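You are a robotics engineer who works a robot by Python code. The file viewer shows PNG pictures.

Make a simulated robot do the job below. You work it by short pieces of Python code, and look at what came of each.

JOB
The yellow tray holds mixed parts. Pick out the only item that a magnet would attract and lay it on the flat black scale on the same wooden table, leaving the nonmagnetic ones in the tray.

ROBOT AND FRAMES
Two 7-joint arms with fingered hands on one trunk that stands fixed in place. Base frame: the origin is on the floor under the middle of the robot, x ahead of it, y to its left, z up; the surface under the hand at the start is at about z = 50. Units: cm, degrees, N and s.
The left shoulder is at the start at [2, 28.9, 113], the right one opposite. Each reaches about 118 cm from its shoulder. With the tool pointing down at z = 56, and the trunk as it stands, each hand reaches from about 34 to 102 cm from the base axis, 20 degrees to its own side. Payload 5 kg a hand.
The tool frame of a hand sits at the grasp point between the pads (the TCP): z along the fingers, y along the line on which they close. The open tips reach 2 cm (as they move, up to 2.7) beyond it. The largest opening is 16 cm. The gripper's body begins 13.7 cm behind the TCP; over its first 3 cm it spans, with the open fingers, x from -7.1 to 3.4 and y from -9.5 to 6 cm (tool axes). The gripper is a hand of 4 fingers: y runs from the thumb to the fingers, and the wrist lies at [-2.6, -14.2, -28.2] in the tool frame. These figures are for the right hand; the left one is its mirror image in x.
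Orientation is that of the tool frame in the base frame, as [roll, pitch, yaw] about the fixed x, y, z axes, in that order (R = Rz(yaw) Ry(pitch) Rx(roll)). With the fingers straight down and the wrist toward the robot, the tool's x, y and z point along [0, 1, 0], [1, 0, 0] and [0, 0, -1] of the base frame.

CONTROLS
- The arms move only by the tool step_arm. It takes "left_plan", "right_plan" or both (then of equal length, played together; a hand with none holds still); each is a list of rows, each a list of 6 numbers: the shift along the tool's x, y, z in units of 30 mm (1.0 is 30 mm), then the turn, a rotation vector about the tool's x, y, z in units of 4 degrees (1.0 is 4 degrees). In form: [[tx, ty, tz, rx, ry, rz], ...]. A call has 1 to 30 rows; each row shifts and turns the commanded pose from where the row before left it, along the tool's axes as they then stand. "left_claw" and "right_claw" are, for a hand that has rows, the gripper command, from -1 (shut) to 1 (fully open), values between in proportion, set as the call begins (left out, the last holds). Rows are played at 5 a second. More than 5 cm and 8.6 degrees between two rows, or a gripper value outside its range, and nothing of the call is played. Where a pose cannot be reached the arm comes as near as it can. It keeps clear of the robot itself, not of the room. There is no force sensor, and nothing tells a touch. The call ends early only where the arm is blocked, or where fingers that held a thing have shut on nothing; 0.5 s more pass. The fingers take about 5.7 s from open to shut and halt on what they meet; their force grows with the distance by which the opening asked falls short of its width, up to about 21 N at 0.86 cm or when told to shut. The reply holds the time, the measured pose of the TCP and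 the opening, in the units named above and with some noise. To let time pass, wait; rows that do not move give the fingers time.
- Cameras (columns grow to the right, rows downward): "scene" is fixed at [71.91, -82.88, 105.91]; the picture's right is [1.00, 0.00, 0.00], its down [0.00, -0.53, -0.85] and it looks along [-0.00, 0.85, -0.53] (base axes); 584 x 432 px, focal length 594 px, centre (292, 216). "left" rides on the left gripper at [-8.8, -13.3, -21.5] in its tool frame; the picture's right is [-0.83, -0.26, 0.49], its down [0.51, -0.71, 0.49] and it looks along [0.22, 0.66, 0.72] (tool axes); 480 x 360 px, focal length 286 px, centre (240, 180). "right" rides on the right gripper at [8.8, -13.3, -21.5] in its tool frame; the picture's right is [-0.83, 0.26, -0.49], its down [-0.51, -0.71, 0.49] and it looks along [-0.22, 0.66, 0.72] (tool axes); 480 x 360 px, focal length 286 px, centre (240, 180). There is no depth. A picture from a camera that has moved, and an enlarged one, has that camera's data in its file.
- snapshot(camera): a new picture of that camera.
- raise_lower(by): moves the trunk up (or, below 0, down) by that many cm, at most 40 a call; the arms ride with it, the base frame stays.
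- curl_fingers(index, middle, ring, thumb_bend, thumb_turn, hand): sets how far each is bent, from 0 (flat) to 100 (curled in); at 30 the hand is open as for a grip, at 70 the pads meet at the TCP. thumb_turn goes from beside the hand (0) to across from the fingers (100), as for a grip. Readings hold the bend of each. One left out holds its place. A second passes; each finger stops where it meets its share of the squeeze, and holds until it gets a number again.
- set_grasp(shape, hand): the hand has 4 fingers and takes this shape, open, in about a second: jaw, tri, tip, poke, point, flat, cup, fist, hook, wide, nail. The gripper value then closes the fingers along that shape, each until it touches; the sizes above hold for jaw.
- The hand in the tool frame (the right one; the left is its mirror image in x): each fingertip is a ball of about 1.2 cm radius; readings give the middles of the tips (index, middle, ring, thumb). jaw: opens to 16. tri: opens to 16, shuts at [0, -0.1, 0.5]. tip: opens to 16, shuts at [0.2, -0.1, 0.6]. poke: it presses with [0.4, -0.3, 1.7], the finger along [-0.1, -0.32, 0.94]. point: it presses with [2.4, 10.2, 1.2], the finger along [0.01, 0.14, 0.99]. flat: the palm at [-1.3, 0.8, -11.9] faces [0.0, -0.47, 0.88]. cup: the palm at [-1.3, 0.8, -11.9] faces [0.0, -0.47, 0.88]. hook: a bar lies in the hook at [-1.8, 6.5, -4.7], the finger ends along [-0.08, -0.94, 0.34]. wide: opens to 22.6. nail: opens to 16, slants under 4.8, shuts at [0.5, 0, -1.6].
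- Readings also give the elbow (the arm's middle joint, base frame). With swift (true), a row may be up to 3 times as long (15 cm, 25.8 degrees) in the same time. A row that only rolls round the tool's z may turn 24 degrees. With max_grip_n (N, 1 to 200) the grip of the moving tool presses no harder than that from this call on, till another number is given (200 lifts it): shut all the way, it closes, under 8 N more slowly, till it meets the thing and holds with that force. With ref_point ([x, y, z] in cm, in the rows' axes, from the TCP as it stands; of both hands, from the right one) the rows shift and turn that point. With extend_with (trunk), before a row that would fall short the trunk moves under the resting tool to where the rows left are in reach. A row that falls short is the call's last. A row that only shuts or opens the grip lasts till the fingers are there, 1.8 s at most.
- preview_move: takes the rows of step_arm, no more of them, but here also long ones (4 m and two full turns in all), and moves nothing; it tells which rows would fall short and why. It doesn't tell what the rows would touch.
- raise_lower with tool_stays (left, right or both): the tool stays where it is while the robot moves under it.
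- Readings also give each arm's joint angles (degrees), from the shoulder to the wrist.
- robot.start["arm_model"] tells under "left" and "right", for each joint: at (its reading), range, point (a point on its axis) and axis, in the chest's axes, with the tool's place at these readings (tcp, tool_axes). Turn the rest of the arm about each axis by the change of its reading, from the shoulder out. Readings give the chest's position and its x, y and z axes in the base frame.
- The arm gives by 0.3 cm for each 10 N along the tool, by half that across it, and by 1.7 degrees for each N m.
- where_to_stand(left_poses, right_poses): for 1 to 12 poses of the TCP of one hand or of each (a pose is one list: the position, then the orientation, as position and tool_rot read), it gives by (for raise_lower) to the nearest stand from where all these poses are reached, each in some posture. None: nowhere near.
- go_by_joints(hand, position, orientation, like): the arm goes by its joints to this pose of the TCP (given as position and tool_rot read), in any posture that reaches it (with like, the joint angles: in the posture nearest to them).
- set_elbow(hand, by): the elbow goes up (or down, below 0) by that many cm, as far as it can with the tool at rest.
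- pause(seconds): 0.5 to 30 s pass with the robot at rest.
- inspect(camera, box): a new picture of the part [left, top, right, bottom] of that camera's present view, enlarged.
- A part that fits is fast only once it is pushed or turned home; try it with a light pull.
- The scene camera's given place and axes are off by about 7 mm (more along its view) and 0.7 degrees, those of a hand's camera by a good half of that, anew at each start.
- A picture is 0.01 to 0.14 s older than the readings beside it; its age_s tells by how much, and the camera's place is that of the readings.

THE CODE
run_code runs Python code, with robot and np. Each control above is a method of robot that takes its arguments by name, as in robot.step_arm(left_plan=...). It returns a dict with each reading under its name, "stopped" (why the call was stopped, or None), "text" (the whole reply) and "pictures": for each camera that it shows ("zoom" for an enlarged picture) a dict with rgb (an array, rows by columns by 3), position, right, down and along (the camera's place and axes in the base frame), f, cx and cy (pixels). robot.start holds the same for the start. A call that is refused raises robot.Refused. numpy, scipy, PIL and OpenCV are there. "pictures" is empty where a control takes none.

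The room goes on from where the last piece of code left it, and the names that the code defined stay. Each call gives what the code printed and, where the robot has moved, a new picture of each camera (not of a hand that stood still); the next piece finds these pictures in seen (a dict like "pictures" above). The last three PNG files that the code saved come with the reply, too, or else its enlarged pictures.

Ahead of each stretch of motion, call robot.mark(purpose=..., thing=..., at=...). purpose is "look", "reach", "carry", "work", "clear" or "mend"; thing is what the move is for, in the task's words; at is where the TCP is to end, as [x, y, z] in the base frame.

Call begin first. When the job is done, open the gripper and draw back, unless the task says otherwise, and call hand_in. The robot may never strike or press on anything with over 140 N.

Request:
begin()

```text
The code runs in /workdir/runs/start0.
time_s: 0.0
left_position: [81.29, 11.95, 71.9]
left_tool_rot: [-180.0, 0.0, 90.1]
left_width: 15.95
left_shape: jaw
left_bend: [30.0, 30.0, 30.0, 30.0, 97.0]
left_fingertips: [[-1.11, 9.02, 0.48], [1.85, 9.28, 0.62], [4.78, 9.27, -0.08], [-0.02, -9.34, 0.31]]
left_joint angles: [120.2, -4.0, 14.0, 87.3, 71.8, 15.0, -69.0]
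left_elbow: [42.08, 24.78, 132.44]
right_position: [54.39, -42.43, 70.58]
right_tool_rot: [-179.9, -0.1, 89.9]
right_width: 15.95
right_shape: jaw
right_bend: [30.0, 30.0, 30.0, 30.0, 97.0]
right_fingertips: [[1.05, 9.08, 0.53], [-1.92, 9.16, 0.63], [-4.77, 9.35, -0.01], [0.07, -9.37, 0.25]]
right_joint angles: [137.2, 28.0, -10.8, 129.7, -11.6, 31.5, -19.4]
right_elbow: [31.02, -50.18, 139.54]
trunk travel left (down, up): [-13.2, 55.8]
chest position: [0.93, -0.18, 112.92]
chest axes: [[1.0, 0.0004, -0.0079], [-0.0004, 1.0, 0.0021], [0.0079, -0.0021, 1.0]]
at 0 s; pictures: scene, right, left
```

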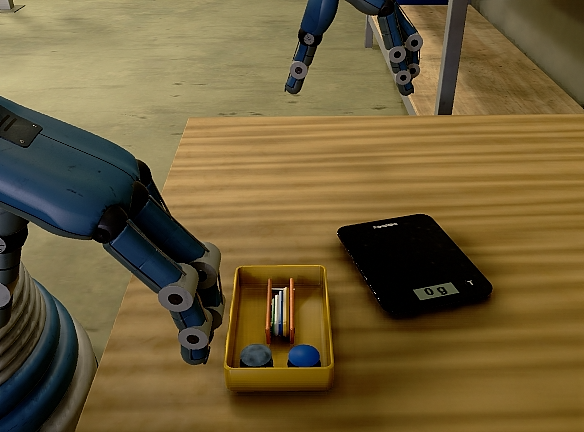

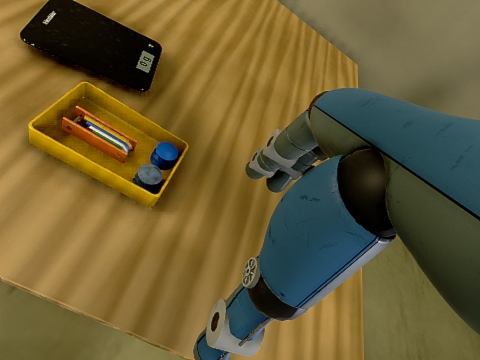

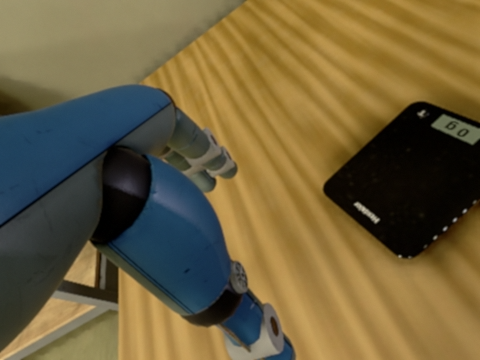

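```python
from PIL import Image
r=robot.inspect(camera="scene",box=[210,255,350,400]); z1=r['pictures']['zoom']; Image.fromarray(z1['rgb']).save('a.png')
r=robot.inspect(camera="right",box=[50,90,200,210]); z2=r['pictures']['zoom']; Image.fromarray(z2['rgb']).save('b.png')
for z in (z1,z2): print({k:v for k,v in z.items() if k!='rgb'}, z['rgb'].shape)
print(robot.start['arm_model'])
print(robot.start.keys())
```

```text
{'position': array([ 71.91, -82.88, 105.91]), 'right': array([1.e+00, 2.e-04, 0.e+00]), 'down': array([ 1.000e-04, -5.347e-01, -8.451e-01]), 'along': array([-2.000e-04,  8.451e-01, -5.347e-01]), 'f': 1768.1, 'cx': 327.8, 'cy': -116.2, 'age_s': 0.108} (432, 584, 3)
{'position': array([ 41.13, -33.76,  92.25]), 'right': array([ 0.2582, -0.8351,  0.4858]), 'down': array([-0.7102, -0.505 , -0.4906]), 'along': array([ 0.6549, -0.2184, -0.7234]), 'f': 859.4, 'cx': 585.0, 'cy': 270.0, 'age_s': 0.11} (360, 480, 3)
{'left': {'at': [120.22, -3.99, 13.96, 87.3, 71.84, 15.0, -69.04], 'range': [[-66.0, 170.0], [-23.0, 147.0], [-147.0, 147.0], [2.0, 144.0], [-164.0, 164.0], [-115.0, 115.0], [-172.0, 172.0]], 'point': [[1.11, 21.07, 0.06], [1.11, 29.15, 0.04], [12.62, 28.23, 6.87], [41.15, 25.25, 19.88], [50.91, 21.81, 10.98], [65.52, 14.91, -11.98], [68.9, 14.89, -16.32]], 'axis': [[0.0, -1.0, 0.0021], [-0.5101, 0.0019, 0.8601], [-0.8581, 0.0685, -0.509], [0.1812, 0.9677, -0.1752], [-0.5204, 0.2455, 0.8179], [0.7364, -0.3558, 0.5754], [-0.6145, 0.0037, 0.7889]], 'slides': [False, False, False, False, False, False, False], 'tcp': [80.21, 12.15, -39.93], 'tool_axes': [[0.0007, 1.0, -0.0042], [0.9999, -0.0006, 0.016], [0.016, -0.0042, -0.9999]]}, 'right': {'at': [137.2, 27.98, -10.76, 129.66, -11.6, 31.5, -19.37], 'range': [[-66.0, 170.0], [-23.0, 147.0], [-147.0, 147.0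], [2.0, 144.0], [-164.0, 164.0], [-115.0, 115.0], [-172.0, 172.0]], 'point': [[1.11, -20.58, 0.15], [1.11, -28.66, 0.16], [9.09, -34.94, 8.93], [30.02, -50.16, 26.88], [34.85, -49.53, 14.12], [38.61, -44.74, -13.28], [41.98, -44.75, -17.62]], 'axis': [[0.0, -1.0, 0.0021], [0.7391, -0.0015, -0.6736], [0.5948, -0.4678, 0.6537], [0.4485, 0.868, 0.2131], [0.1339, 0.1705, -0.9762], [-0.2617, -0.9441, -0.2007], [0.6136, -0.0022, -0.7896]], 'slides': [False, False, False, False, False, False, False], 'tcp': [53.27, -42.18, -41.27], 'tool_axes': [[-0.0002, 1.0, -0.0029], [0.9999, 0.0003, 0.0149], [0.0149, -0.0029, -0.9999]]}}
dict_keys(['stopped', 'text', 'time_s', 'left_position', 'left_tool_rot', 'left_width', 'left_shape', 'left_bend', 'left_fingertips', 'left_joint angles', 'left_elbow', 'right_position', 'right_tool_rot', 'right_width', 'right_shape', 'right_bend', 'right_fingertips', 'right_joint angles', 'right_elbow', 'trunk travel left (down, up)', 'chest position', 'chest axes', 'pictures', 'arm_model'])
at 0 s; pictures: a.png, b.png
```

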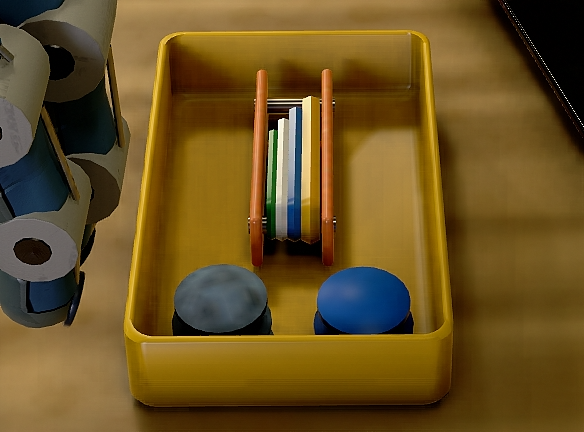

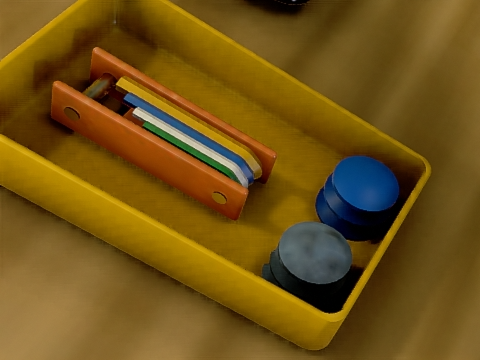

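```python
r=robot.inspect(camera="scene",box=[232,330,329,385]); z1=r['pictures']['zoom']; Image.fromarray(z1['rgb']).resize((1168,864),Image.LANCZOS).save('a.png')
r=robot.inspect(camera="right",box=[115,135,195,195]); z2=r['pictures']['zoom']; Image.fromarray(z2['rgb']).resize((960,720),Image.LANCZOS).save('b.png')
r=robot.inspect(camera="right",box=[58,102,142,165]); z3=r['pictures']['zoom']; Image.fromarray(z3['rgb']).resize((960,720),Image.LANCZOS).save('c.png')
```

```text
at 0 s; pictures: a.png, b.png, c.png
```

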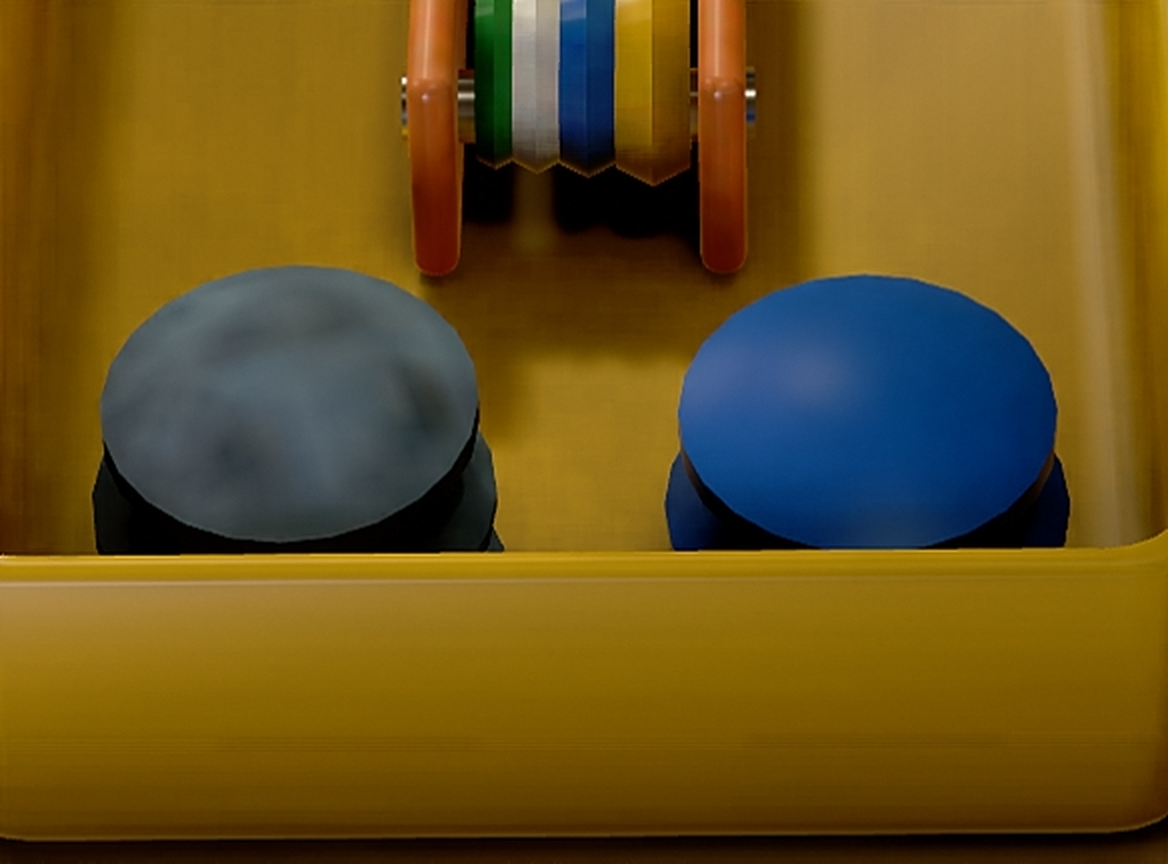

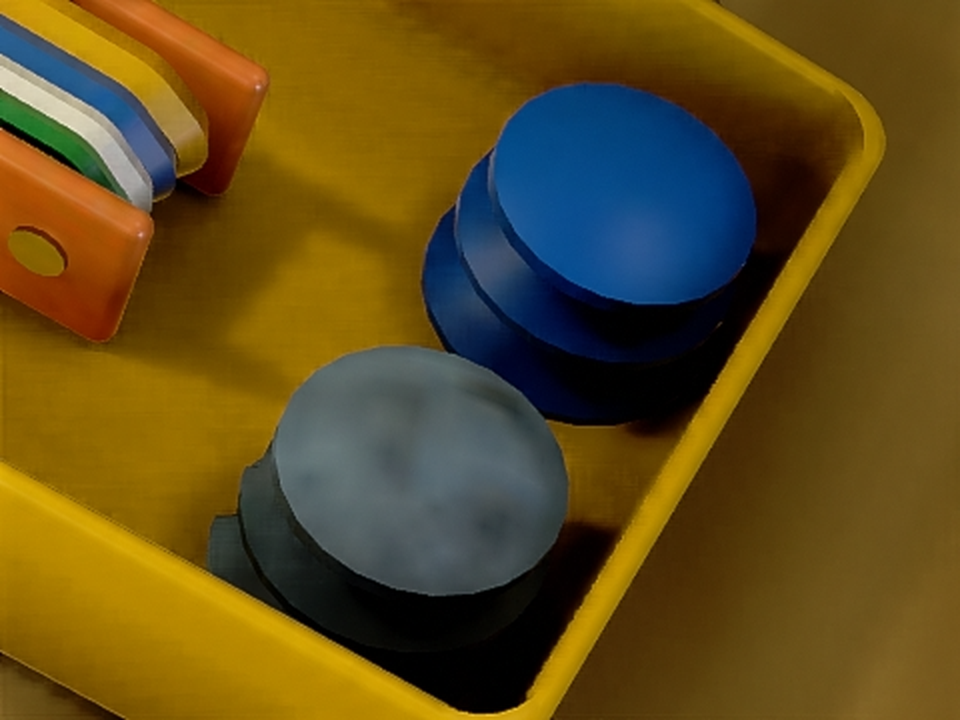

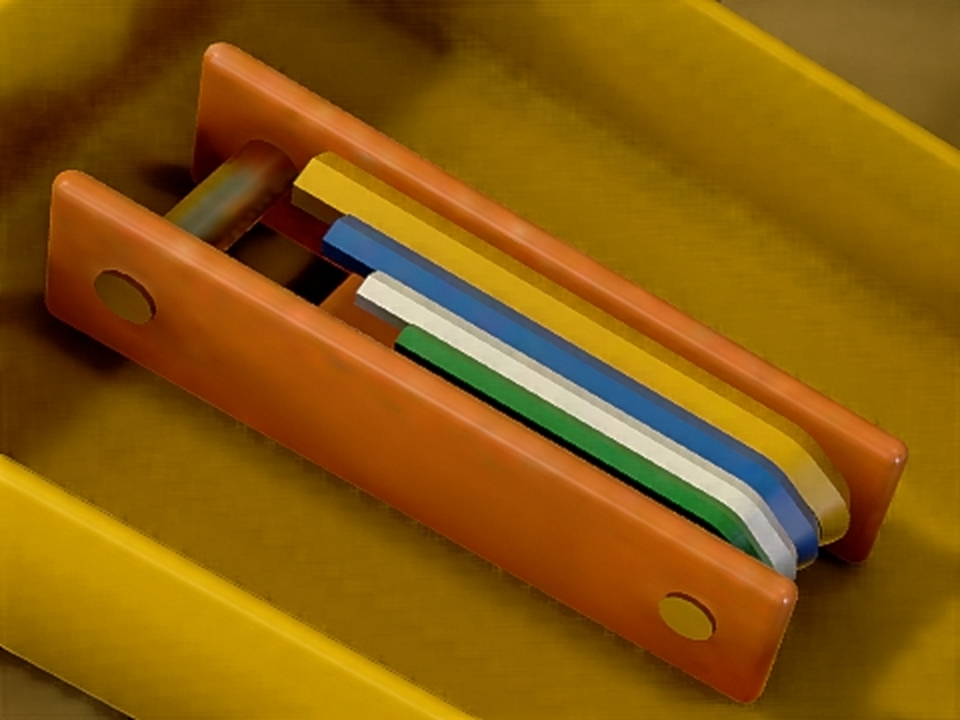

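```python
r=robot.inspect(camera="scene",box=[232,272,332,346]); s1=r['pictures']['zoom']; Image.fromarray(s1['rgb']).resize((1168,864),Image.LANCZOS).save('a.png')
r=robot.inspect(camera="scene",box=[325,200,505,333]); s2=r['pictures']['zoom']; Image.fromarray(s2['rgb']).resize((1168,864),Image.LANCZOS).save('b.png')
r=robot.inspect(camera="right",box=[0,0,280,210]); r2=r['pictures']['zoom']; Image.fromarray(r2['rgb']).resize((960,720),Image.LANCZOS).save('c.png')
for z in (s1,s2,r2,z3): print({k:v for k,v in z.items() if k!='rgb'}, z['rgb'].shape)
```

```text
{'position': array([ 71.91, -82.88, 105.91]), 'right': array([1.e+00, 2.e-04, 0.e+00]), 'down': array([ 1.000e-04, -5.347e-01, -8.451e-01]), 'along': array([-2.000e-04,  8.451e-01, -5.347e-01]), 'f': 3464.5, 'cx': 350.4, 'cy': -326.9, 'age_s': 0.108} (432, 584, 3)
{'position': array([ 71.91, -82.88, 105.91]), 'right': array([1.e+00, 2.e-04, 0.e+00]), 'down': array([ 1.000e-04, -5.347e-01, -8.451e-01]), 'along': array([-2.000e-04,  8.451e-01, -5.347e-01]), 'f': 1925.4, 'cx': -107.1, 'cy': 52.2, 'age_s': 0.108} (432, 584, 3)
{'position': array([ 41.13, -33.76,  92.25]), 'right': array([ 0.2582, -0.8351,  0.4858]), 'down': array([-0.7102, -0.505 , -0.4906]), 'along': array([ 0.6549, -0.2184, -0.7234]), 'f': 491.1, 'cx': 411.4, 'cy': 308.6, 'age_s': 0.11} (360, 480, 3)
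{'position': array([ 41.13, -33.76,  92.25]), 'right': array([ 0.2582, -0.8351,  0.4858]), 'down': array([-0.7102, -0.505 , -0.4906]), 'along': array([ 0.6549, -0.2184, -0.7234]), 'f': 1637.0, 'cx': 1040.0, 'cy': 445.7, 'age_s': 0.11} (360, 480, 3)
at 0 s; pictures: a.png, b.png, c.png
```

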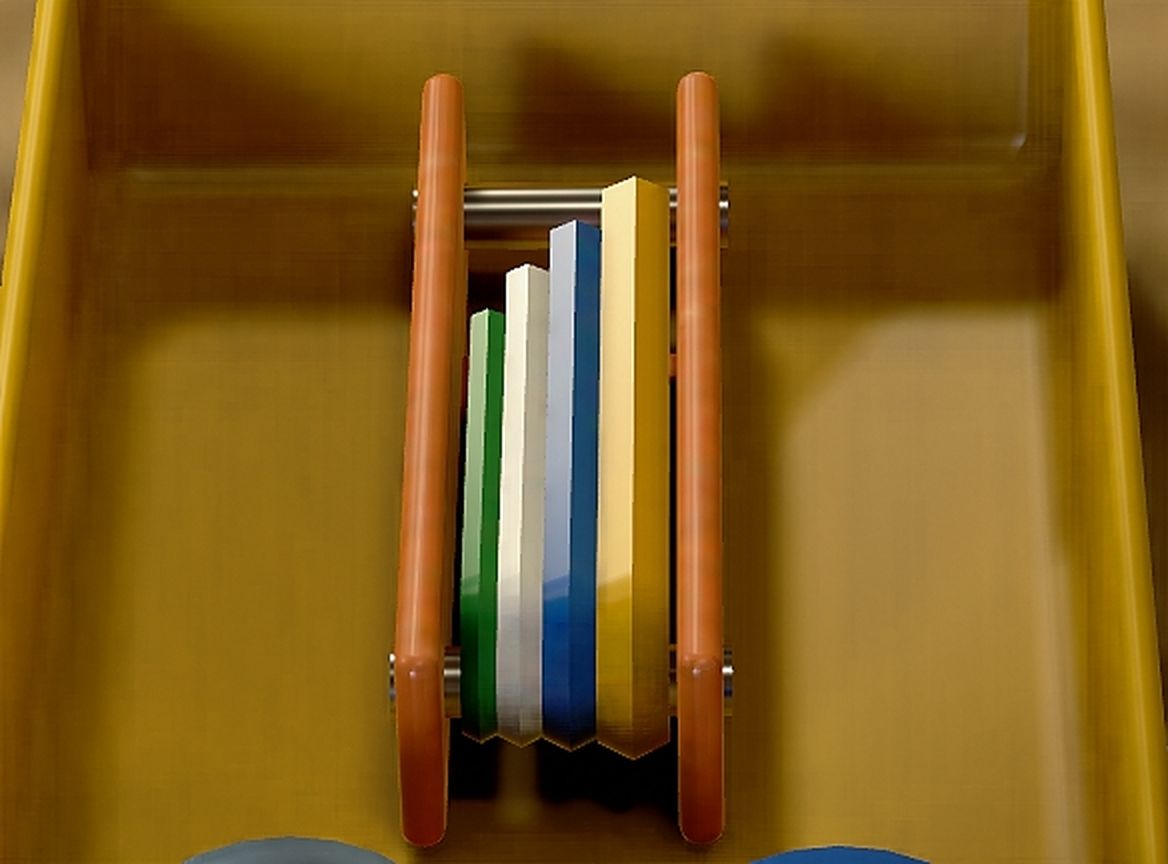

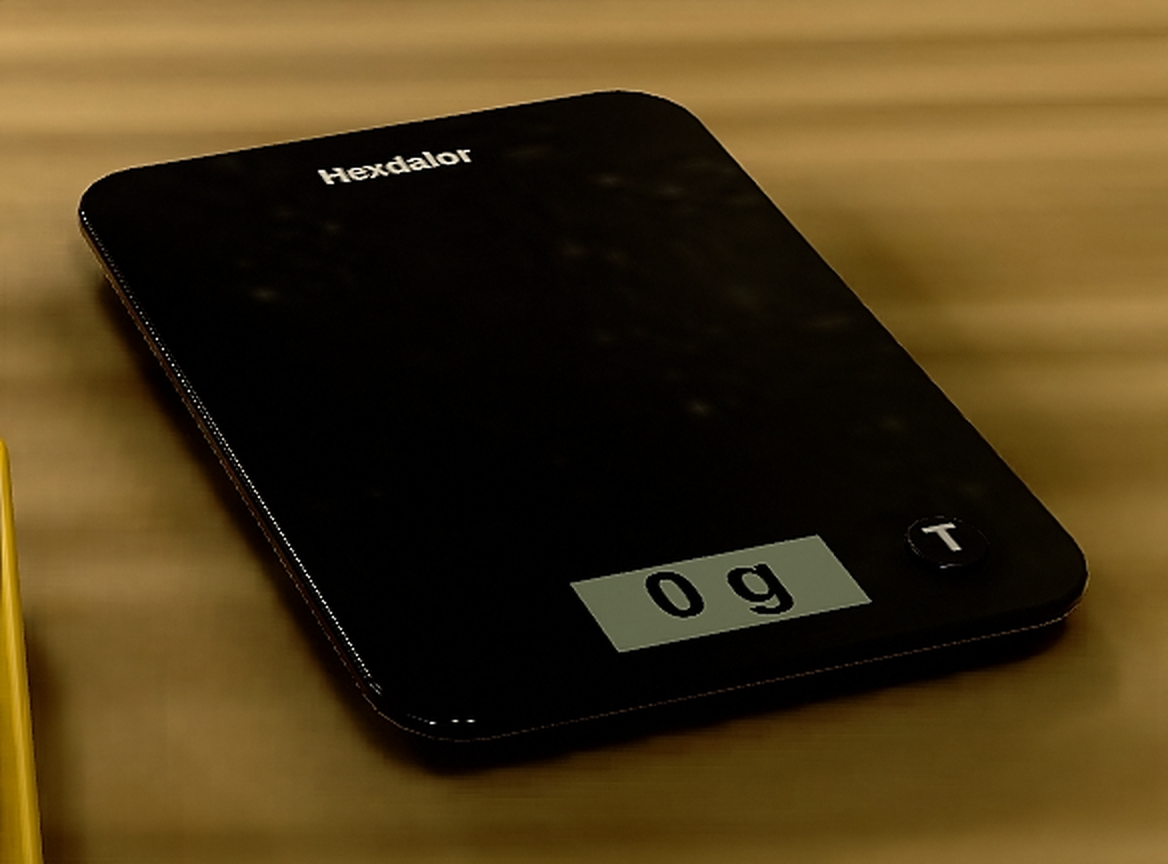

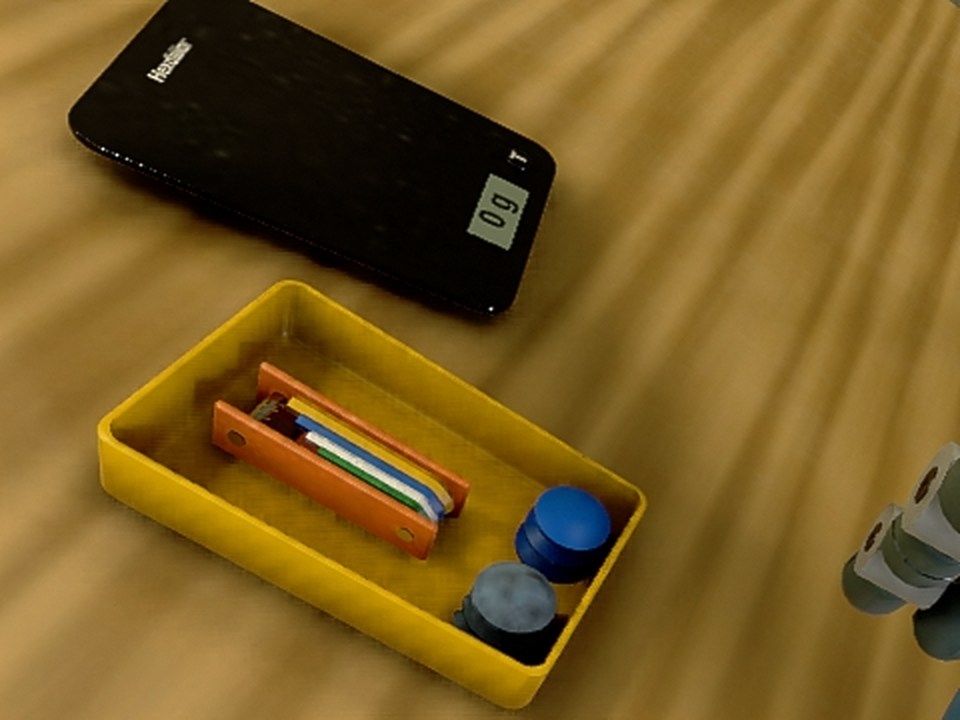

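```python
def ray(c,u,v,s=1):
    u/=s; v/=s
    d=np.array(c['along'])+np.array(c['right'])*(u-c['cx'])/c['f']+np.array(c['down'])*(v-c['cy'])/c['f']
    return np.array(c['position'],float), d/np.linalg.norm(d)
def tri(*rs):
    A=np.zeros((3,3));b=np.zeros(3)
    for o,d in rs:
        M=np.eye(3)-np.outer(d,d);A+=M;b+=M@o
    p=np.linalg.solve(A,b)
    return p.round(2),[round(float(np.linalg.norm(np.cross(p-o,d))),2) for o,d in rs]
def onz(r,z):
    o,d=r; return (o+d*(z-o[2])/d[2]).round(2)
def proj(c,p):
    q=np.array(p)-np.array(c['position']); w=q@np.array(c['along'])
    return np.array([c['cx']+c['f']*(q@np.array(c['right']))/w, c['cy']+c['f']*(q@np.array(c['down']))/w])
P=robot.start['pictures']
for n,a,b in [('near far top',(443,79),(67,177)),('farplate far top',(697,77),(217,49)),('near near top',(420,665),(787,592)),('farplate near top',(700,663),(897,450)),('near near bot',(424,842),(752,697)),('far near bot',(701,839),(862,558)),('yellow tip',(635,177),(312,160)),('green tip',(488,309),(402,330))]:
    print(n,tri(ray(s1,*a,2),ray(z3,*b,2)))
for n,a,b in [('disp1',(570,583),(467,232)),('disp2',(818,535),(492,174)),('disp3',(872,601),(529,192)),('disp4',(619,653),(509,250)),('T',(941,535),(517,157)),('logo',(395,167),(170,60))]:
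    print(n,tri(ray(s2,*a,2),ray(r2,*b,2)))
print('T',tri(ray(s2,941,535,2),ray(P['left'],423,114)),tri(ray(r2,517,157,2),ray(P['left'],423,114)))
print('logo',tri(ray(s2,395,167,2),ray(P['left'],366.5,212.5)),tri(ray(r2,170,60,2),ray(P['left'],366.5,212.5)))
for n,a,b in [('tray FL',(237,267),(102,426)),('FR',(323.5,266.5),(290,283)),('NR',(333,367),(644,496)),('NL',(225,368),(537,673))]:
    print(n,tri(ray(P['scene'],*a),ray(r2,*b,2)))
print('grey',tri(ray(P['scene'],256,354),ray(r2,513,596,2)),'blue',tri(ray(P['scene'],304,355),ray(r2,572,518,2)))
```

```text
near far top (array([ 68.76, -16.56,  53.42]), [0.0, 0.0])
farplate far top (array([ 71.84, -16.56,  53.44]), [0.02, 0.02])
near near top (array([ 68.81, -26.69,  53.3 ]), [0.03, 0.03])
farplate near top (array([ 71.88, -26.67,  53.32]), [0.02, 0.02])
near near bot (array([ 68.8 , -26.72,  50.68]), [0.04, 0.04])
far near bot (array([ 71.87, -26.74,  50.73]), [0.05, 0.05])
yellow tip (array([ 71.09, -18.4 ,  53.36]), [0.04, 0.04])
green tip (array([ 69.4 , -20.76,  53.32]), [0.03, 0.03])
disp1 (array([ 88.91, -17.67,  52.18]), [0.13, 0.13])
disp2 (array([ 94.61, -16.21,  52.33]), [0.14, 0.14])
disp3 (array([ 95.28, -18.41,  52.26]), [0.16, 0.16])
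disp4 (array([ 89.55, -20.01,  52.21]), [0.12, 0.12])
T (array([ 97.21, -16.51,  52.56]), [0.15, 0.15])
logo (array([87.3 , -1.28, 52.32]), [0.08, 0.08])
T (array([ 97.28, -16.06,  52.27]), [0.17, 0.17]) (array([ 97.51, -16.34,  51.96]), [0.2, 0.2])
logo (array([87.31, -0.68, 51.94]), [0.14, 0.14]) (array([87.48, -0.87, 51.79]), [0.28, 0.28])
tray FL (array([ 64.13, -15.  ,  54.49]), [0.16, 0.16])
FR (array([ 76.37, -14.81,  54.17]), [0.09, 0.09])
NR (array([ 76.62, -33.92,  54.03]), [0.09, 0.09])
NL (array([ 64.14, -33.97,  54.08]), [0.05, 0.05])
grey (array([ 67.53, -31.24,  53.48]), [0.04, 0.04]) blue (array([ 73.29, -31.49,  53.52]), [0.08, 0.08])
at 0 s; pictures: none, as the robot has not moved
```

```python
from scipy.spatial.transform import Rotation as Rot
def Rm(rpy): return Rot.from_euler('xyz',rpy,degrees=True).as_matrix()
R0=np.array([[0,1,0],[1,0,0],[0,0,-1.]]).T
def rows_for(pts,p0,R=R0):
    out=[];p=np.array(p0,float)
    for q in pts:
        q=np.array(q,float); out.append(list(R.T@(q-p)/3)+[0,0,0]); p=q
    return out
p0=robot.start['right_position']
print(robot.preview_move(right_plan=rows_for([[70.3,-21.2,58],[70.3,-21.2,52.6],[70.3,-21.2,59],[89.5,-8.5,59],[89.5,-8.5,54],[89.5,-8.5,64]],p0))['text'])
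for uv in [(68,178),(668,80),(1115,597),(405,745)]: print(onz(ray(s2,*uv,2),52.1))
r=robot.inspect(camera="scene",box=[270,0,440,125]); Image.fromarray(r['pictures']['zoom']['rgb']).resize((1168,864),Image.LANCZOS).save('a.png')
zz=r['pictures']['zoom']
for t in r['left_fingertips']:
    p=np.array(r['left_position'])+Rm(r['left_tool_rot'])@t; print(p,2*proj(zz,p))
r=robot.inspect(camera="scene",box=[90,235,280,375]); Image.fromarray(r['pictures']['zoom']['rgb']).resize((1168,864),Image.LANCZOS).save('b.png')
zz=r['pictures']['zoom']
for t in r['right_fingertips']:
    p=np.array(r['right_position'])+Rm(r['right_tool_rot'])@t; print(p,2*proj(zz,p))
```

```text
every row is in reach
right fingertips at the last pose, as now bent (base frame): [[98.5, -7.4, 63.7], [98.6, -10.4, 63.6], [98.7, -13.3, 64.2], [80.1, -8.5, 63.9]]
[79.05 -1.32 52.1 ]
[95.18  3.38 52.1 ]
[100.79 -17.86  52.1 ]
[ 84.71 -22.62  52.1 ]
Traceback (most recent call last):
  File "code5", line 14, in <module>
    for t in r['left_fingertips']:
             ~^^^^^^^^^^^^^^^^^^^
KeyError: 'left_fingertips'
at 0 s; pictures: scene, a.png
```

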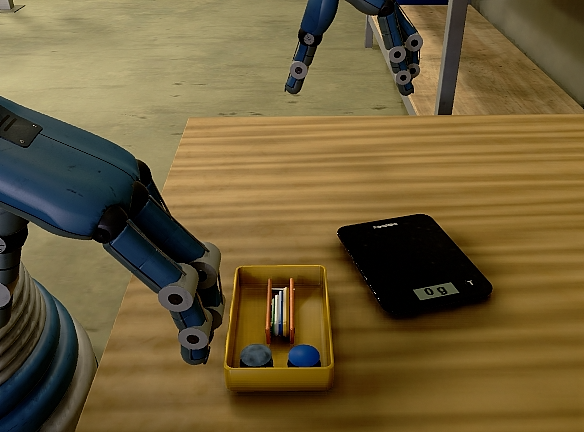

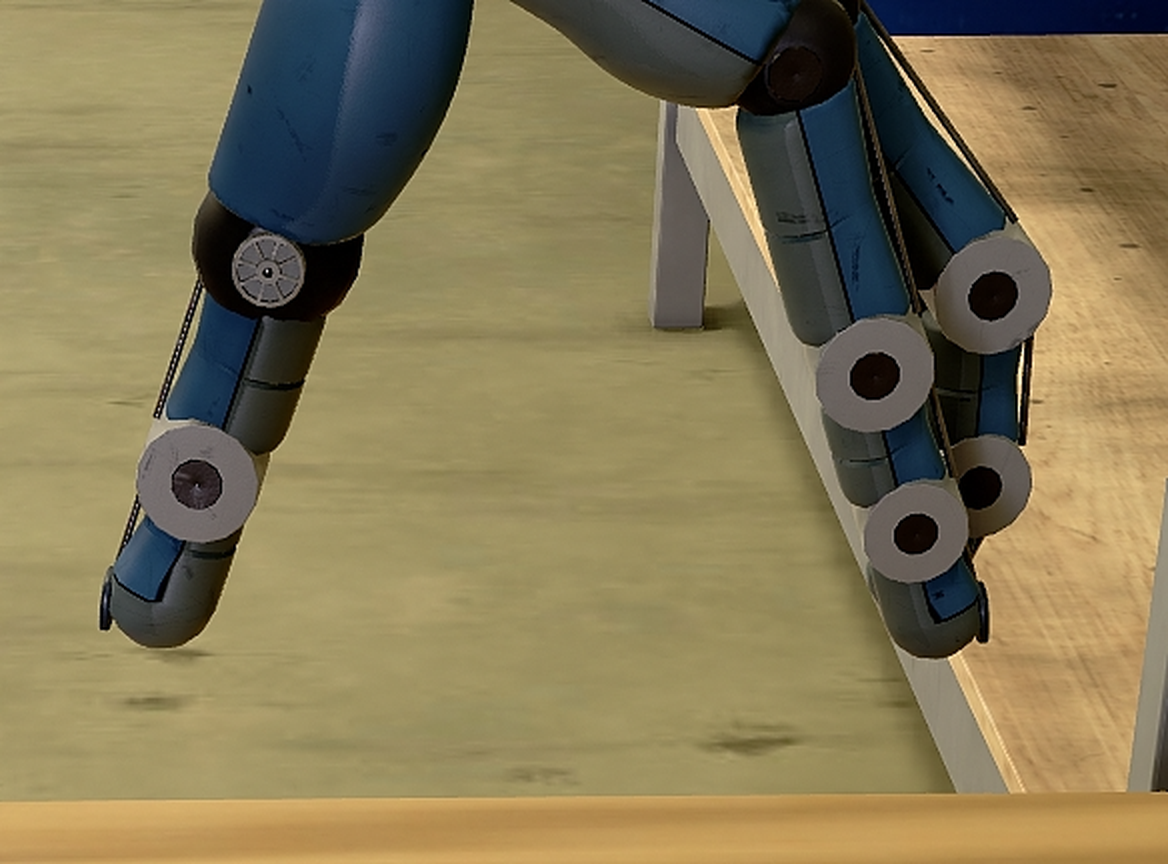

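```python
def bez(ctrl,n):
    ctrl=np.array(ctrl,float)
    def ev(t):
        c=ctrl.copy()
        while len(c)>1: c=c[:-1]*(1-t)+c[1:]*t
        return c[0]
    ts=np.linspace(0,1,400); pts=np.array([ev(t) for t in ts])
    s=np.r_[0,np.cumsum(np.linalg.norm(np.diff(pts,axis=0),axis=1))]; s/=s[-1]
    u=np.arange(1,n+1)/n; u=0.8*(3*u**2-2*u**3)+0.2*u
    return [ev(np.interp(x,s,ts)) for x in u]
def show(r):
    for k in ['stopped','time_s','right_position','right_tool_rot','right_width','right_bend','right_fingertips','left_position']: print(k,r[k])
cmd=np.array([70.3,-21.0,58.0])
robot.mark(purpose="reach",thing="the magnetic item (folding hex key set) in the yellow tray",at=[70.3,-21.0,52.7])
r=robot.step_arm(right_plan=rows_for(bez([p0,[70.3,-21.0,68],cmd],19),p0),right_claw=5.0/8-1)
show(r); last=r
zz=robot.inspect(camera="scene",box=[180,215,380,385])['pictures']['zoom']; Image.fromarray(zz['rgb']).resize((1168,864),Image.LANCZOS).save('a.png')
for t in r['right_fingertips']:
    p=np.array(r['right_position'])+Rm(r['right_tool_rot'])@t; print(p,2*proj(zz,p))
```

```text
stopped None
time_s 5.0
right_position [70.09, -20.82, 58.1]
right_tool_rot [-179.9, -0.1, 89.9]
right_width 5.12
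right_bend [58.0, 57.0, 58.0, 57.0, 100.0]
right_fingertips [[1.1, 3.7, 0.6], [-1.92, 3.82, 0.57], [-4.76, 3.8, 0.01], [0.01, -3.96, 0.43]]
left_position [81.28, 11.9, 71.93]
[ 73.79086324 -19.72540076  57.49546398] [717.05704681 276.96237186]
[ 73.90564426 -22.74565309  57.51998356] [723.95786591 348.75765621]
[ 73.88166327 -25.58658868  58.07506003] [725.83577443 404.08804515]
[ 66.12928031 -20.8023488   57.67693025] [422.66585079 296.71219496]
at 5 s; pictures: scene, right, a.png
```

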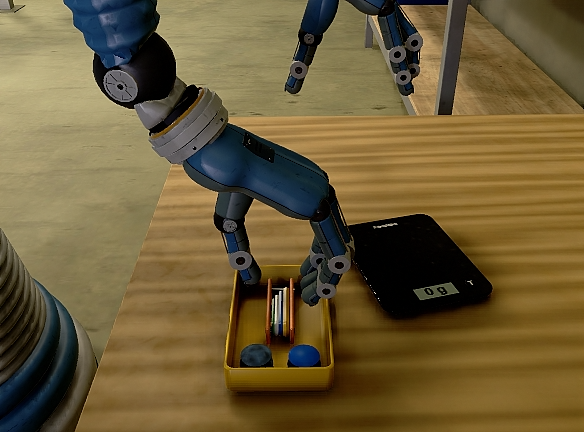

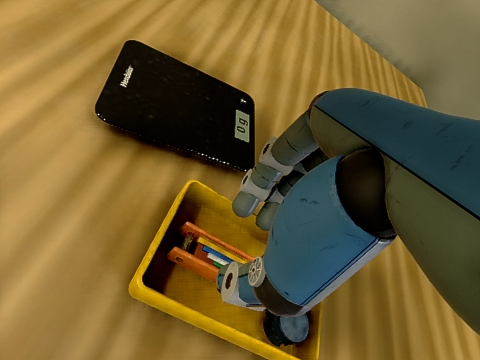

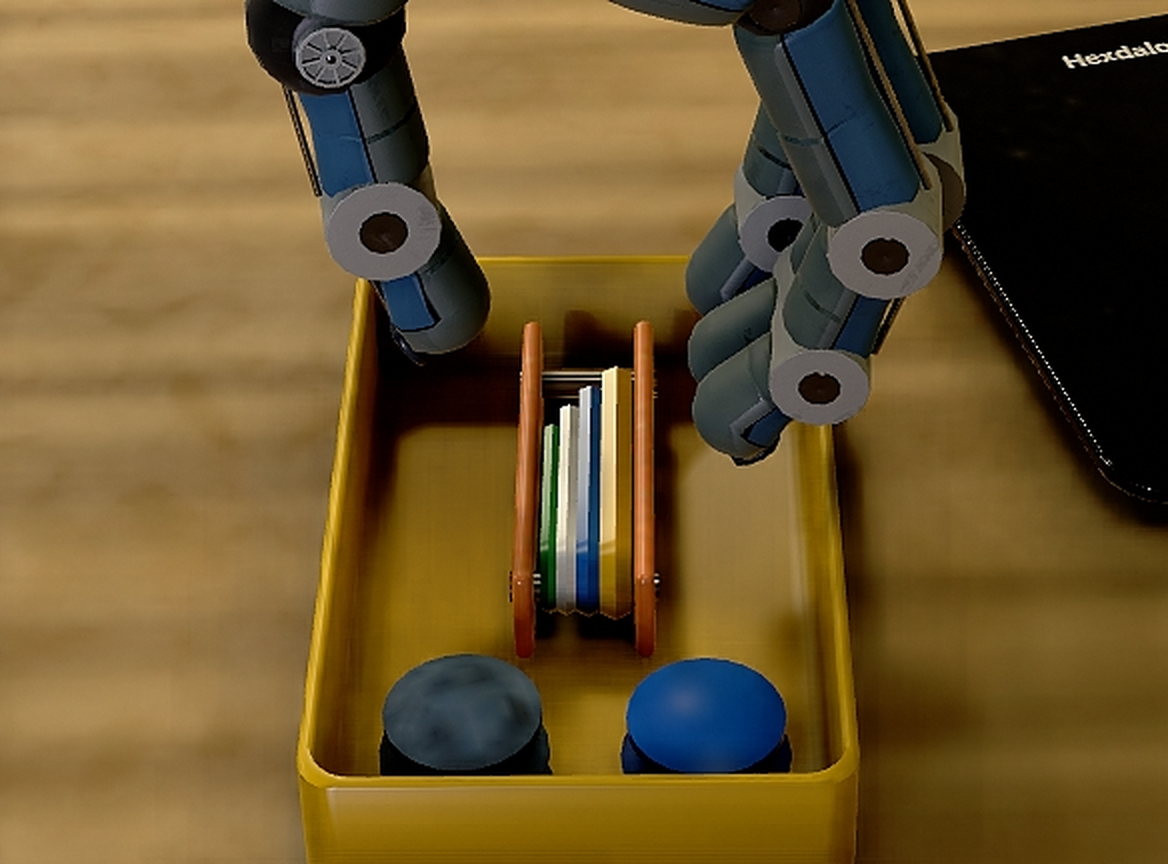

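```python
H=seen
sa=robot.inspect(camera="scene",box=[222,240,352,336])['pictures']['zoom']; Image.fromarray(sa['rgb']).resize((1168,864),Image.LANCZOS).save('a.png')
ra=robot.inspect(camera="right",box=[120,170,300,305])['pictures']['zoom']; Image.fromarray(ra['rgb']).resize((960,720),Image.LANCZOS).save('b.png')
rb=robot.inspect(camera="right",box=[180,90,380,240])['pictures']['zoom']; Image.fromarray(rb['rgb']).resize((960,720),Image.LANCZOS).save('c.png')
for t in r['right_fingertips']:
    p=np.array(r['right_position'])+Rm(r['right_tool_rot'])@t; print(p.round(2),2*proj(sa,p),2*proj(ra,p),2*proj(rb,p))
print(sa['f'],ra['f'],ra['position'])
```

```text
[ 73.79 -19.73  57.5 ] [756.38153093 265.97162216] [626.75267381 207.96796832] [276.07757985 571.10914808]
[ 73.91 -22.75  57.52] [768.58071117 392.89041274] [759.17076125 278.44337331] [395.25212509 634.53609   ]
[ 73.88 -25.59  58.08] [771.90045398 490.70277061] [893.29457188 337.70592104] [515.96179888 687.87160717]
[ 66.13 -20.8   57.68] [235.96051868 300.88510826] [559.49205737 614.49931804] [215.54390554 936.98204104]
2666.0 763.9 [ 56.98 -12.2   79.98]
at 5 s; pictures: a.png, b.png, c.png
```

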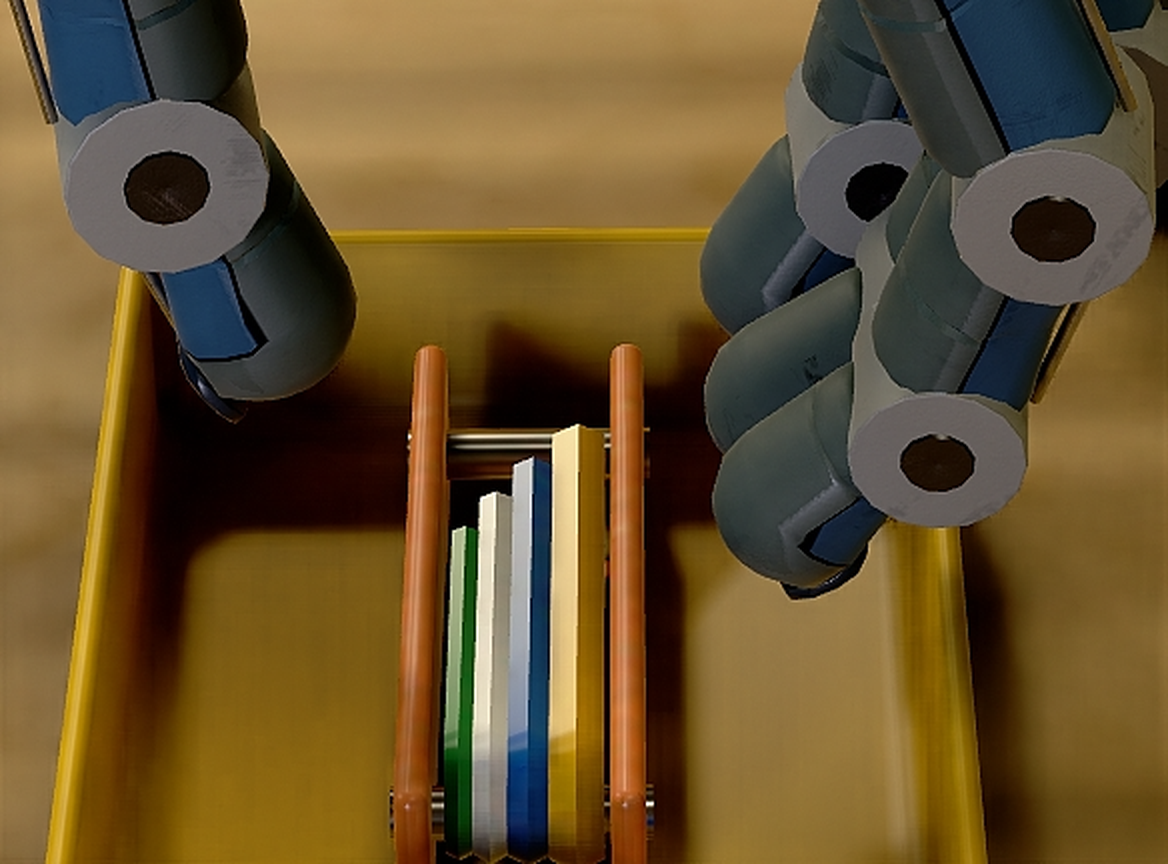

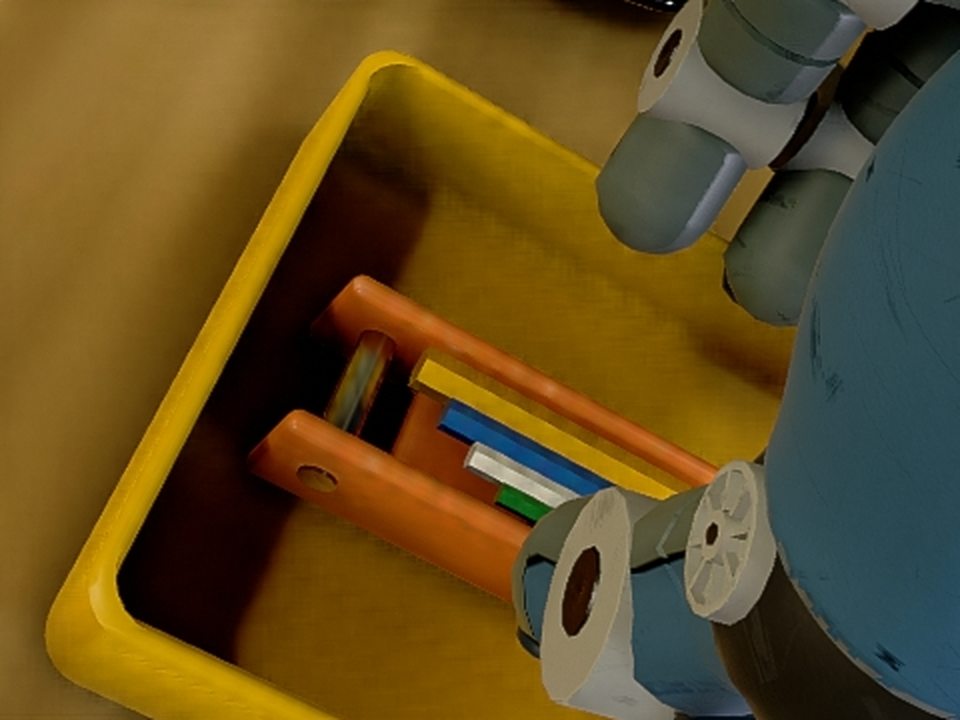

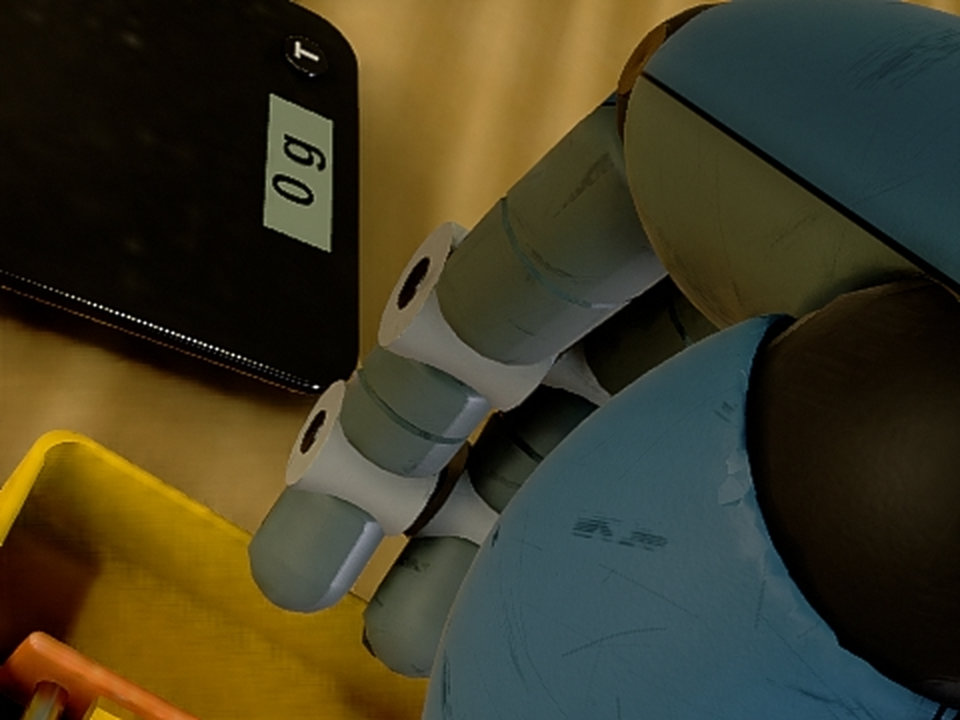

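```python
from scipy.optimize import least_squares
def adj(c,x):
    B=np.array([c['right'],c['down'],c['along']]).T
    B2=B@Rot.from_rotvec(np.radians(x[3:])).as_matrix()
    d=dict(c); d['position']=np.array(c['position'])+B@x[:3]; d['right'],d['down'],d['along']=B2.T
    return d
obs={
'A_far':[('s',s1,443,79),('r',z3,67,177),('r',ra,298,420)],
'B_far':[('s',s1,697,77),('r',z3,217,49),('r',ra,362,285)],
'A_near':[('s',s1,420,665),('r',z3,787,592)],
'B_near':[('s',s1,700,663),('r',z3,897,450)],
'A_nb':[('s',s1,424,842),('r',z3,752,697)],
'ytip':[('s',s1,635,177),('r',z3,312,160),('r',ra,427,359)],
'wtip':[('s',s1,527,264),('r',z3,370,277),('r',ra,477,449)],
'd1':[('s',s2,570,583),('r',r2,467,232),('r',rb,263,226)],
'd2':[('s',s2,818,535),('r',r2,492,174),('r',rb,270,94)],
'd3':[('s',s2,872,601),('r',r2,529,192),('r',rb,333,123)],
'd4':[('s',s2,619,653),('r',r2,509,250),('r',rb,331,251)],
'T':[('s',s2,941,535),('r',r2,517,157),('r',rb,305,51),('l',P['left'],846,228)],
'logo':[('s',s2,395,167),('r',r2,170,60),('l',P['left'],733,425)],
'FR':[('s',z1,2*425,2*34),('r',r2,290,283),('r',ra,385,58)],
'FL':[('s',z1,2*166,2*35),('r',r2,104,427),('r',ra,103,612)],
}
tips=[np.array(r['right_position'])+Rm(r['right_tool_rot'])@t for t in r['right_fingertips']]
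known=[('s',sa,781,272,tips[0]),('s',sa,788,405,tips[1]),('s',sa,798,503,tips[2]),('s',sa,266,308,tips[3]),('r',ra,660,190,tips[0]),('r',ra,783,265,tips[1])]
names=list(obs); ci={'s':0,'r':6,'l':12}
x0=np.r_[np.zeros(18),np.concatenate([tri(*[ray(c,u,v,2) for _,c,u,v in obs[n]])[0] for n in names])]
def res(x):
    out=list(x[:6]/[.7,.7,1,.7,.7,.7])+list(x[6:18]/.4)
    def e(k,c,u,v,p,s):
        o,d=ray(adj(c,x[ci[k]:ci[k]+6]),u,v,2); return list(np.cross(p-o,d)/s)
    for i,n in enumerate(names):
        for k,c,u,v in obs[n]: out+=e(k,c,u,v,x[18+3*i:21+3*i],0.15 if n in('FR','FL','logo') else 0.08)
    for k,c,u,v,p in known: out+=e(k,c,u,v,p,0.1)
    return np.array(out)
sol=least_squares(res,x0); X=sol.x
print(X[:18].round(2),np.sqrt(np.mean(sol.fun**2)))
for i,n in enumerate(names): print(n,X[18+3*i:21+3*i].round(2))
S=lambda c:adj(c,X[:6]); Rr=lambda c:adj(c,X[6:12])
def ony(r_,y):
    o,d=r_; return (o+d*(y-o[1])/d[1]).round(2)
print('tips',np.round(tips,2))
print('thumb IP',ony(ray(S(sa),167,187,2),tips[3][1]-1.4),ony(ray(Rr(ra),582,590,2),tips[3][1]+1.4))
print('index DIP',ony(ray(S(sa),880,192,2),tips[0][1]-1.25),ony(ray(Rr(ra),668,52,2),tips[0][1]+1.25))
print('ring DIP',ony(ray(S(sa),938,462,2),tips[2][1]-1.25),'PIP',ony(ray(S(sa),1053,229,2),tips[2][1]-1.4))
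for uv in [(127,280),(62,850),(944,540),(972,850)]: print('rim',onz(ray(S(sa),*uv,2),54.2))
print('NR',tri(ray(S(z1),447,328),ray(Rr(r2),644,496,2)),'NL',tri(ray(S(z1),131,333),ray(Rr(r2),537,673,2)))
```

```text
[-1.96  4.84  3.11  3.59  1.24 -0.03 -0.44  1.28  0.66  1.86 -0.07 -0.66
  0.01  0.04  0.09 -0.02  0.01  0.18] 4.1778180090498855
A_far [ 68.47 -16.31  53.61]
B_far [ 71.46 -16.26  53.63]
A_near [ 68.49 -26.44  53.5 ]
B_near [ 71.46 -26.38  53.55]
A_nb [ 68.48 -26.47  51.1 ]
ytip [ 70.78 -18.04  53.5 ]
wtip [ 69.61 -19.63  53.48]
d1 [ 88.18 -16.98  52.47]
d2 [ 93.88 -15.33  52.56]
d3 [ 94.47 -17.59  52.55]
d4 [ 88.85 -19.26  52.47]
T [ 96.45 -15.63  52.86]
logo [86.78 -0.52 52.74]
FR [ 76.08 -15.53  50.48]
FL [ 67.05 -14.36  46.63]
tips [[ 73.79 -19.73  57.5 ]
 [ 73.91 -22.75  57.52]
 [ 73.88 -25.59  58.08]
 [ 66.13 -20.8   57.68]]
thumb IP [ 65.27 -22.2   60.72] [ 64.65 -19.4   61.16]
index DIP [ 75.01 -20.98  59.84] [ 75.16 -18.48  59.46]
ring DIP [ 75.42 -26.84  59.51] PIP [ 76.71 -26.99  63.2 ]
rim [ 64.03 -14.78  54.2 ]
rim [ 64.03 -28.09  54.2 ]
rim [ 76.09 -21.4   54.2 ]
rim [ 75.99 -28.14  54.2 ]
NR (array([ 73.74, -34.24,  55.05]), [1.41, 1.41]) NL (array([ 66.47, -33.26,  51.65]), [0.86, 0.86])
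at 5 s; pictures: none, as the robot has not moved
```

```python
z0=dict(s1); z0.update(f=1768.1,cx=327.8,cy=-116.2)
obs['FR'][0]=('s',z0,850,68); obs['FL'][0]=('s',z0,332,70)
x0=np.r_[np.zeros(18),np.concatenate([tri(*[ray(c,u,v,2) for _,c,u,v in obs[n]])[0] for n in names])]
sol=least_squares(res,x0); X=sol.x
print(X[:18].round(2),np.sqrt(np.mean(sol.fun**2)))
for i,n in enumerate(names): print(n,X[18+3*i:21+3*i].round(2))
print('tips',np.round(tips,2))
print('thumb IP',ony(ray(S(sa),167,187,2),tips[3][1]-1.4),ony(ray(Rr(ra),582,590,2),tips[3][1]+1.4))
print('index DIP',ony(ray(S(sa),880,192,2),tips[0][1]-1.25),ony(ray(Rr(ra),668,52,2),tips[0][1]+1.25))
print('ring DIP',ony(ray(S(sa),938,462,2),tips[2][1]-1.25),'PIP',ony(ray(S(sa),1053,229,2),tips[2][1]-1.4))
for uv in [(127,280),(62,850),(944,540),(972,850)]: print('rim',onz(ray(S(sa),*uv,2),54.2))
print('NR',tri(ray(S(z0),447,328),ray(Rr(r2),644,496,2)),'NL',tri(ray(S(z0),131,333),ray(Rr(r2),537,673,2)))
```

```text
[-0.14 -0.17 -0.15 -0.01 -0.11  0.49 -0.49  0.38 -0.39  0.23 -0.1   0.12
 -0.09  0.05  0.06 -0.05 -0.09  0.01] 0.31516802368217556
A_far [ 68.37 -16.    53.21]
B_far [ 71.47 -16.01  53.2 ]
A_near [ 68.4  -26.18  53.05]
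B_near [ 71.5  -26.16  53.05]
A_nb [ 68.37 -26.22  50.42]
ytip [ 70.73 -17.83  53.11]
wtip [ 69.49 -19.44  53.13]
d1 [ 88.73 -17.07  51.8 ]
d2 [ 94.57 -15.5   51.83]
d3 [ 95.18 -17.82  51.84]
d4 [ 89.4  -19.41  51.82]
T [ 97.18 -15.87  52.15]
logo [87.17 -0.49 51.94]
FR [ 76.15 -14.23  53.85]
FL [ 63.73 -14.4   54.25]
tips [[ 73.79 -19.73  57.5 ]
 [ 73.91 -22.75  57.52]
 [ 73.88 -25.59  58.08]
 [ 66.13 -20.8   57.68]]
thumb IP [ 65.04 -22.2   61.04] [ 64.69 -19.4   60.71]
index DIP [ 75.19 -20.98  59.93] [ 75.51 -18.48  59.21]
ring DIP [ 75.73 -26.84  59.75] PIP [ 77.14 -26.99  63.79]
rim [ 63.55 -15.46  54.2 ]
rim [ 63.64 -28.34  54.2 ]
rim [ 76.2  -21.93  54.2 ]
rim [ 76.24 -28.49  54.2 ]
NR (array([ 76.13, -33.43,  53.94]), [0.09, 0.09]) NL (array([ 63.72, -33.46,  53.93]), [0.01, 0.01])
at 5 s; pictures: none, as the robot has not moved
```

```python
robot.mark(purpose="reach",thing="the magnetic item (folding hex key set) in the yellow tray",at=[69.9,-22.0,52.8])
r=robot.curl_fingers(index=59.5,middle=12,ring=12,thumb_bend=59,hand="right")
show(r)
sb=robot.inspect(camera="scene",box=[190,180,420,350])['pictures']['zoom']; Image.fromarray(sb['rgb']).resize((1168,864),Image.LANCZOS).save('a.png')
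```

```text
stopped None
time_s 6.4
right_position [70.08, -20.85, 58.12]
right_tool_rot [-179.9, -0.1, 90.0]
right_width 5.57
right_bend [59.0, 36.0, 37.0, 54.0, 100.0]
right_fingertips [[1.06, 3.45, 0.54], [-1.95, 7.9, 0.9], [-4.88, 7.74, 0.23], [0.03, -3.66, 0.37]]
left_position [81.28, 11.9, 71.93]
at 6 s; pictures: scene, right, a.png
```

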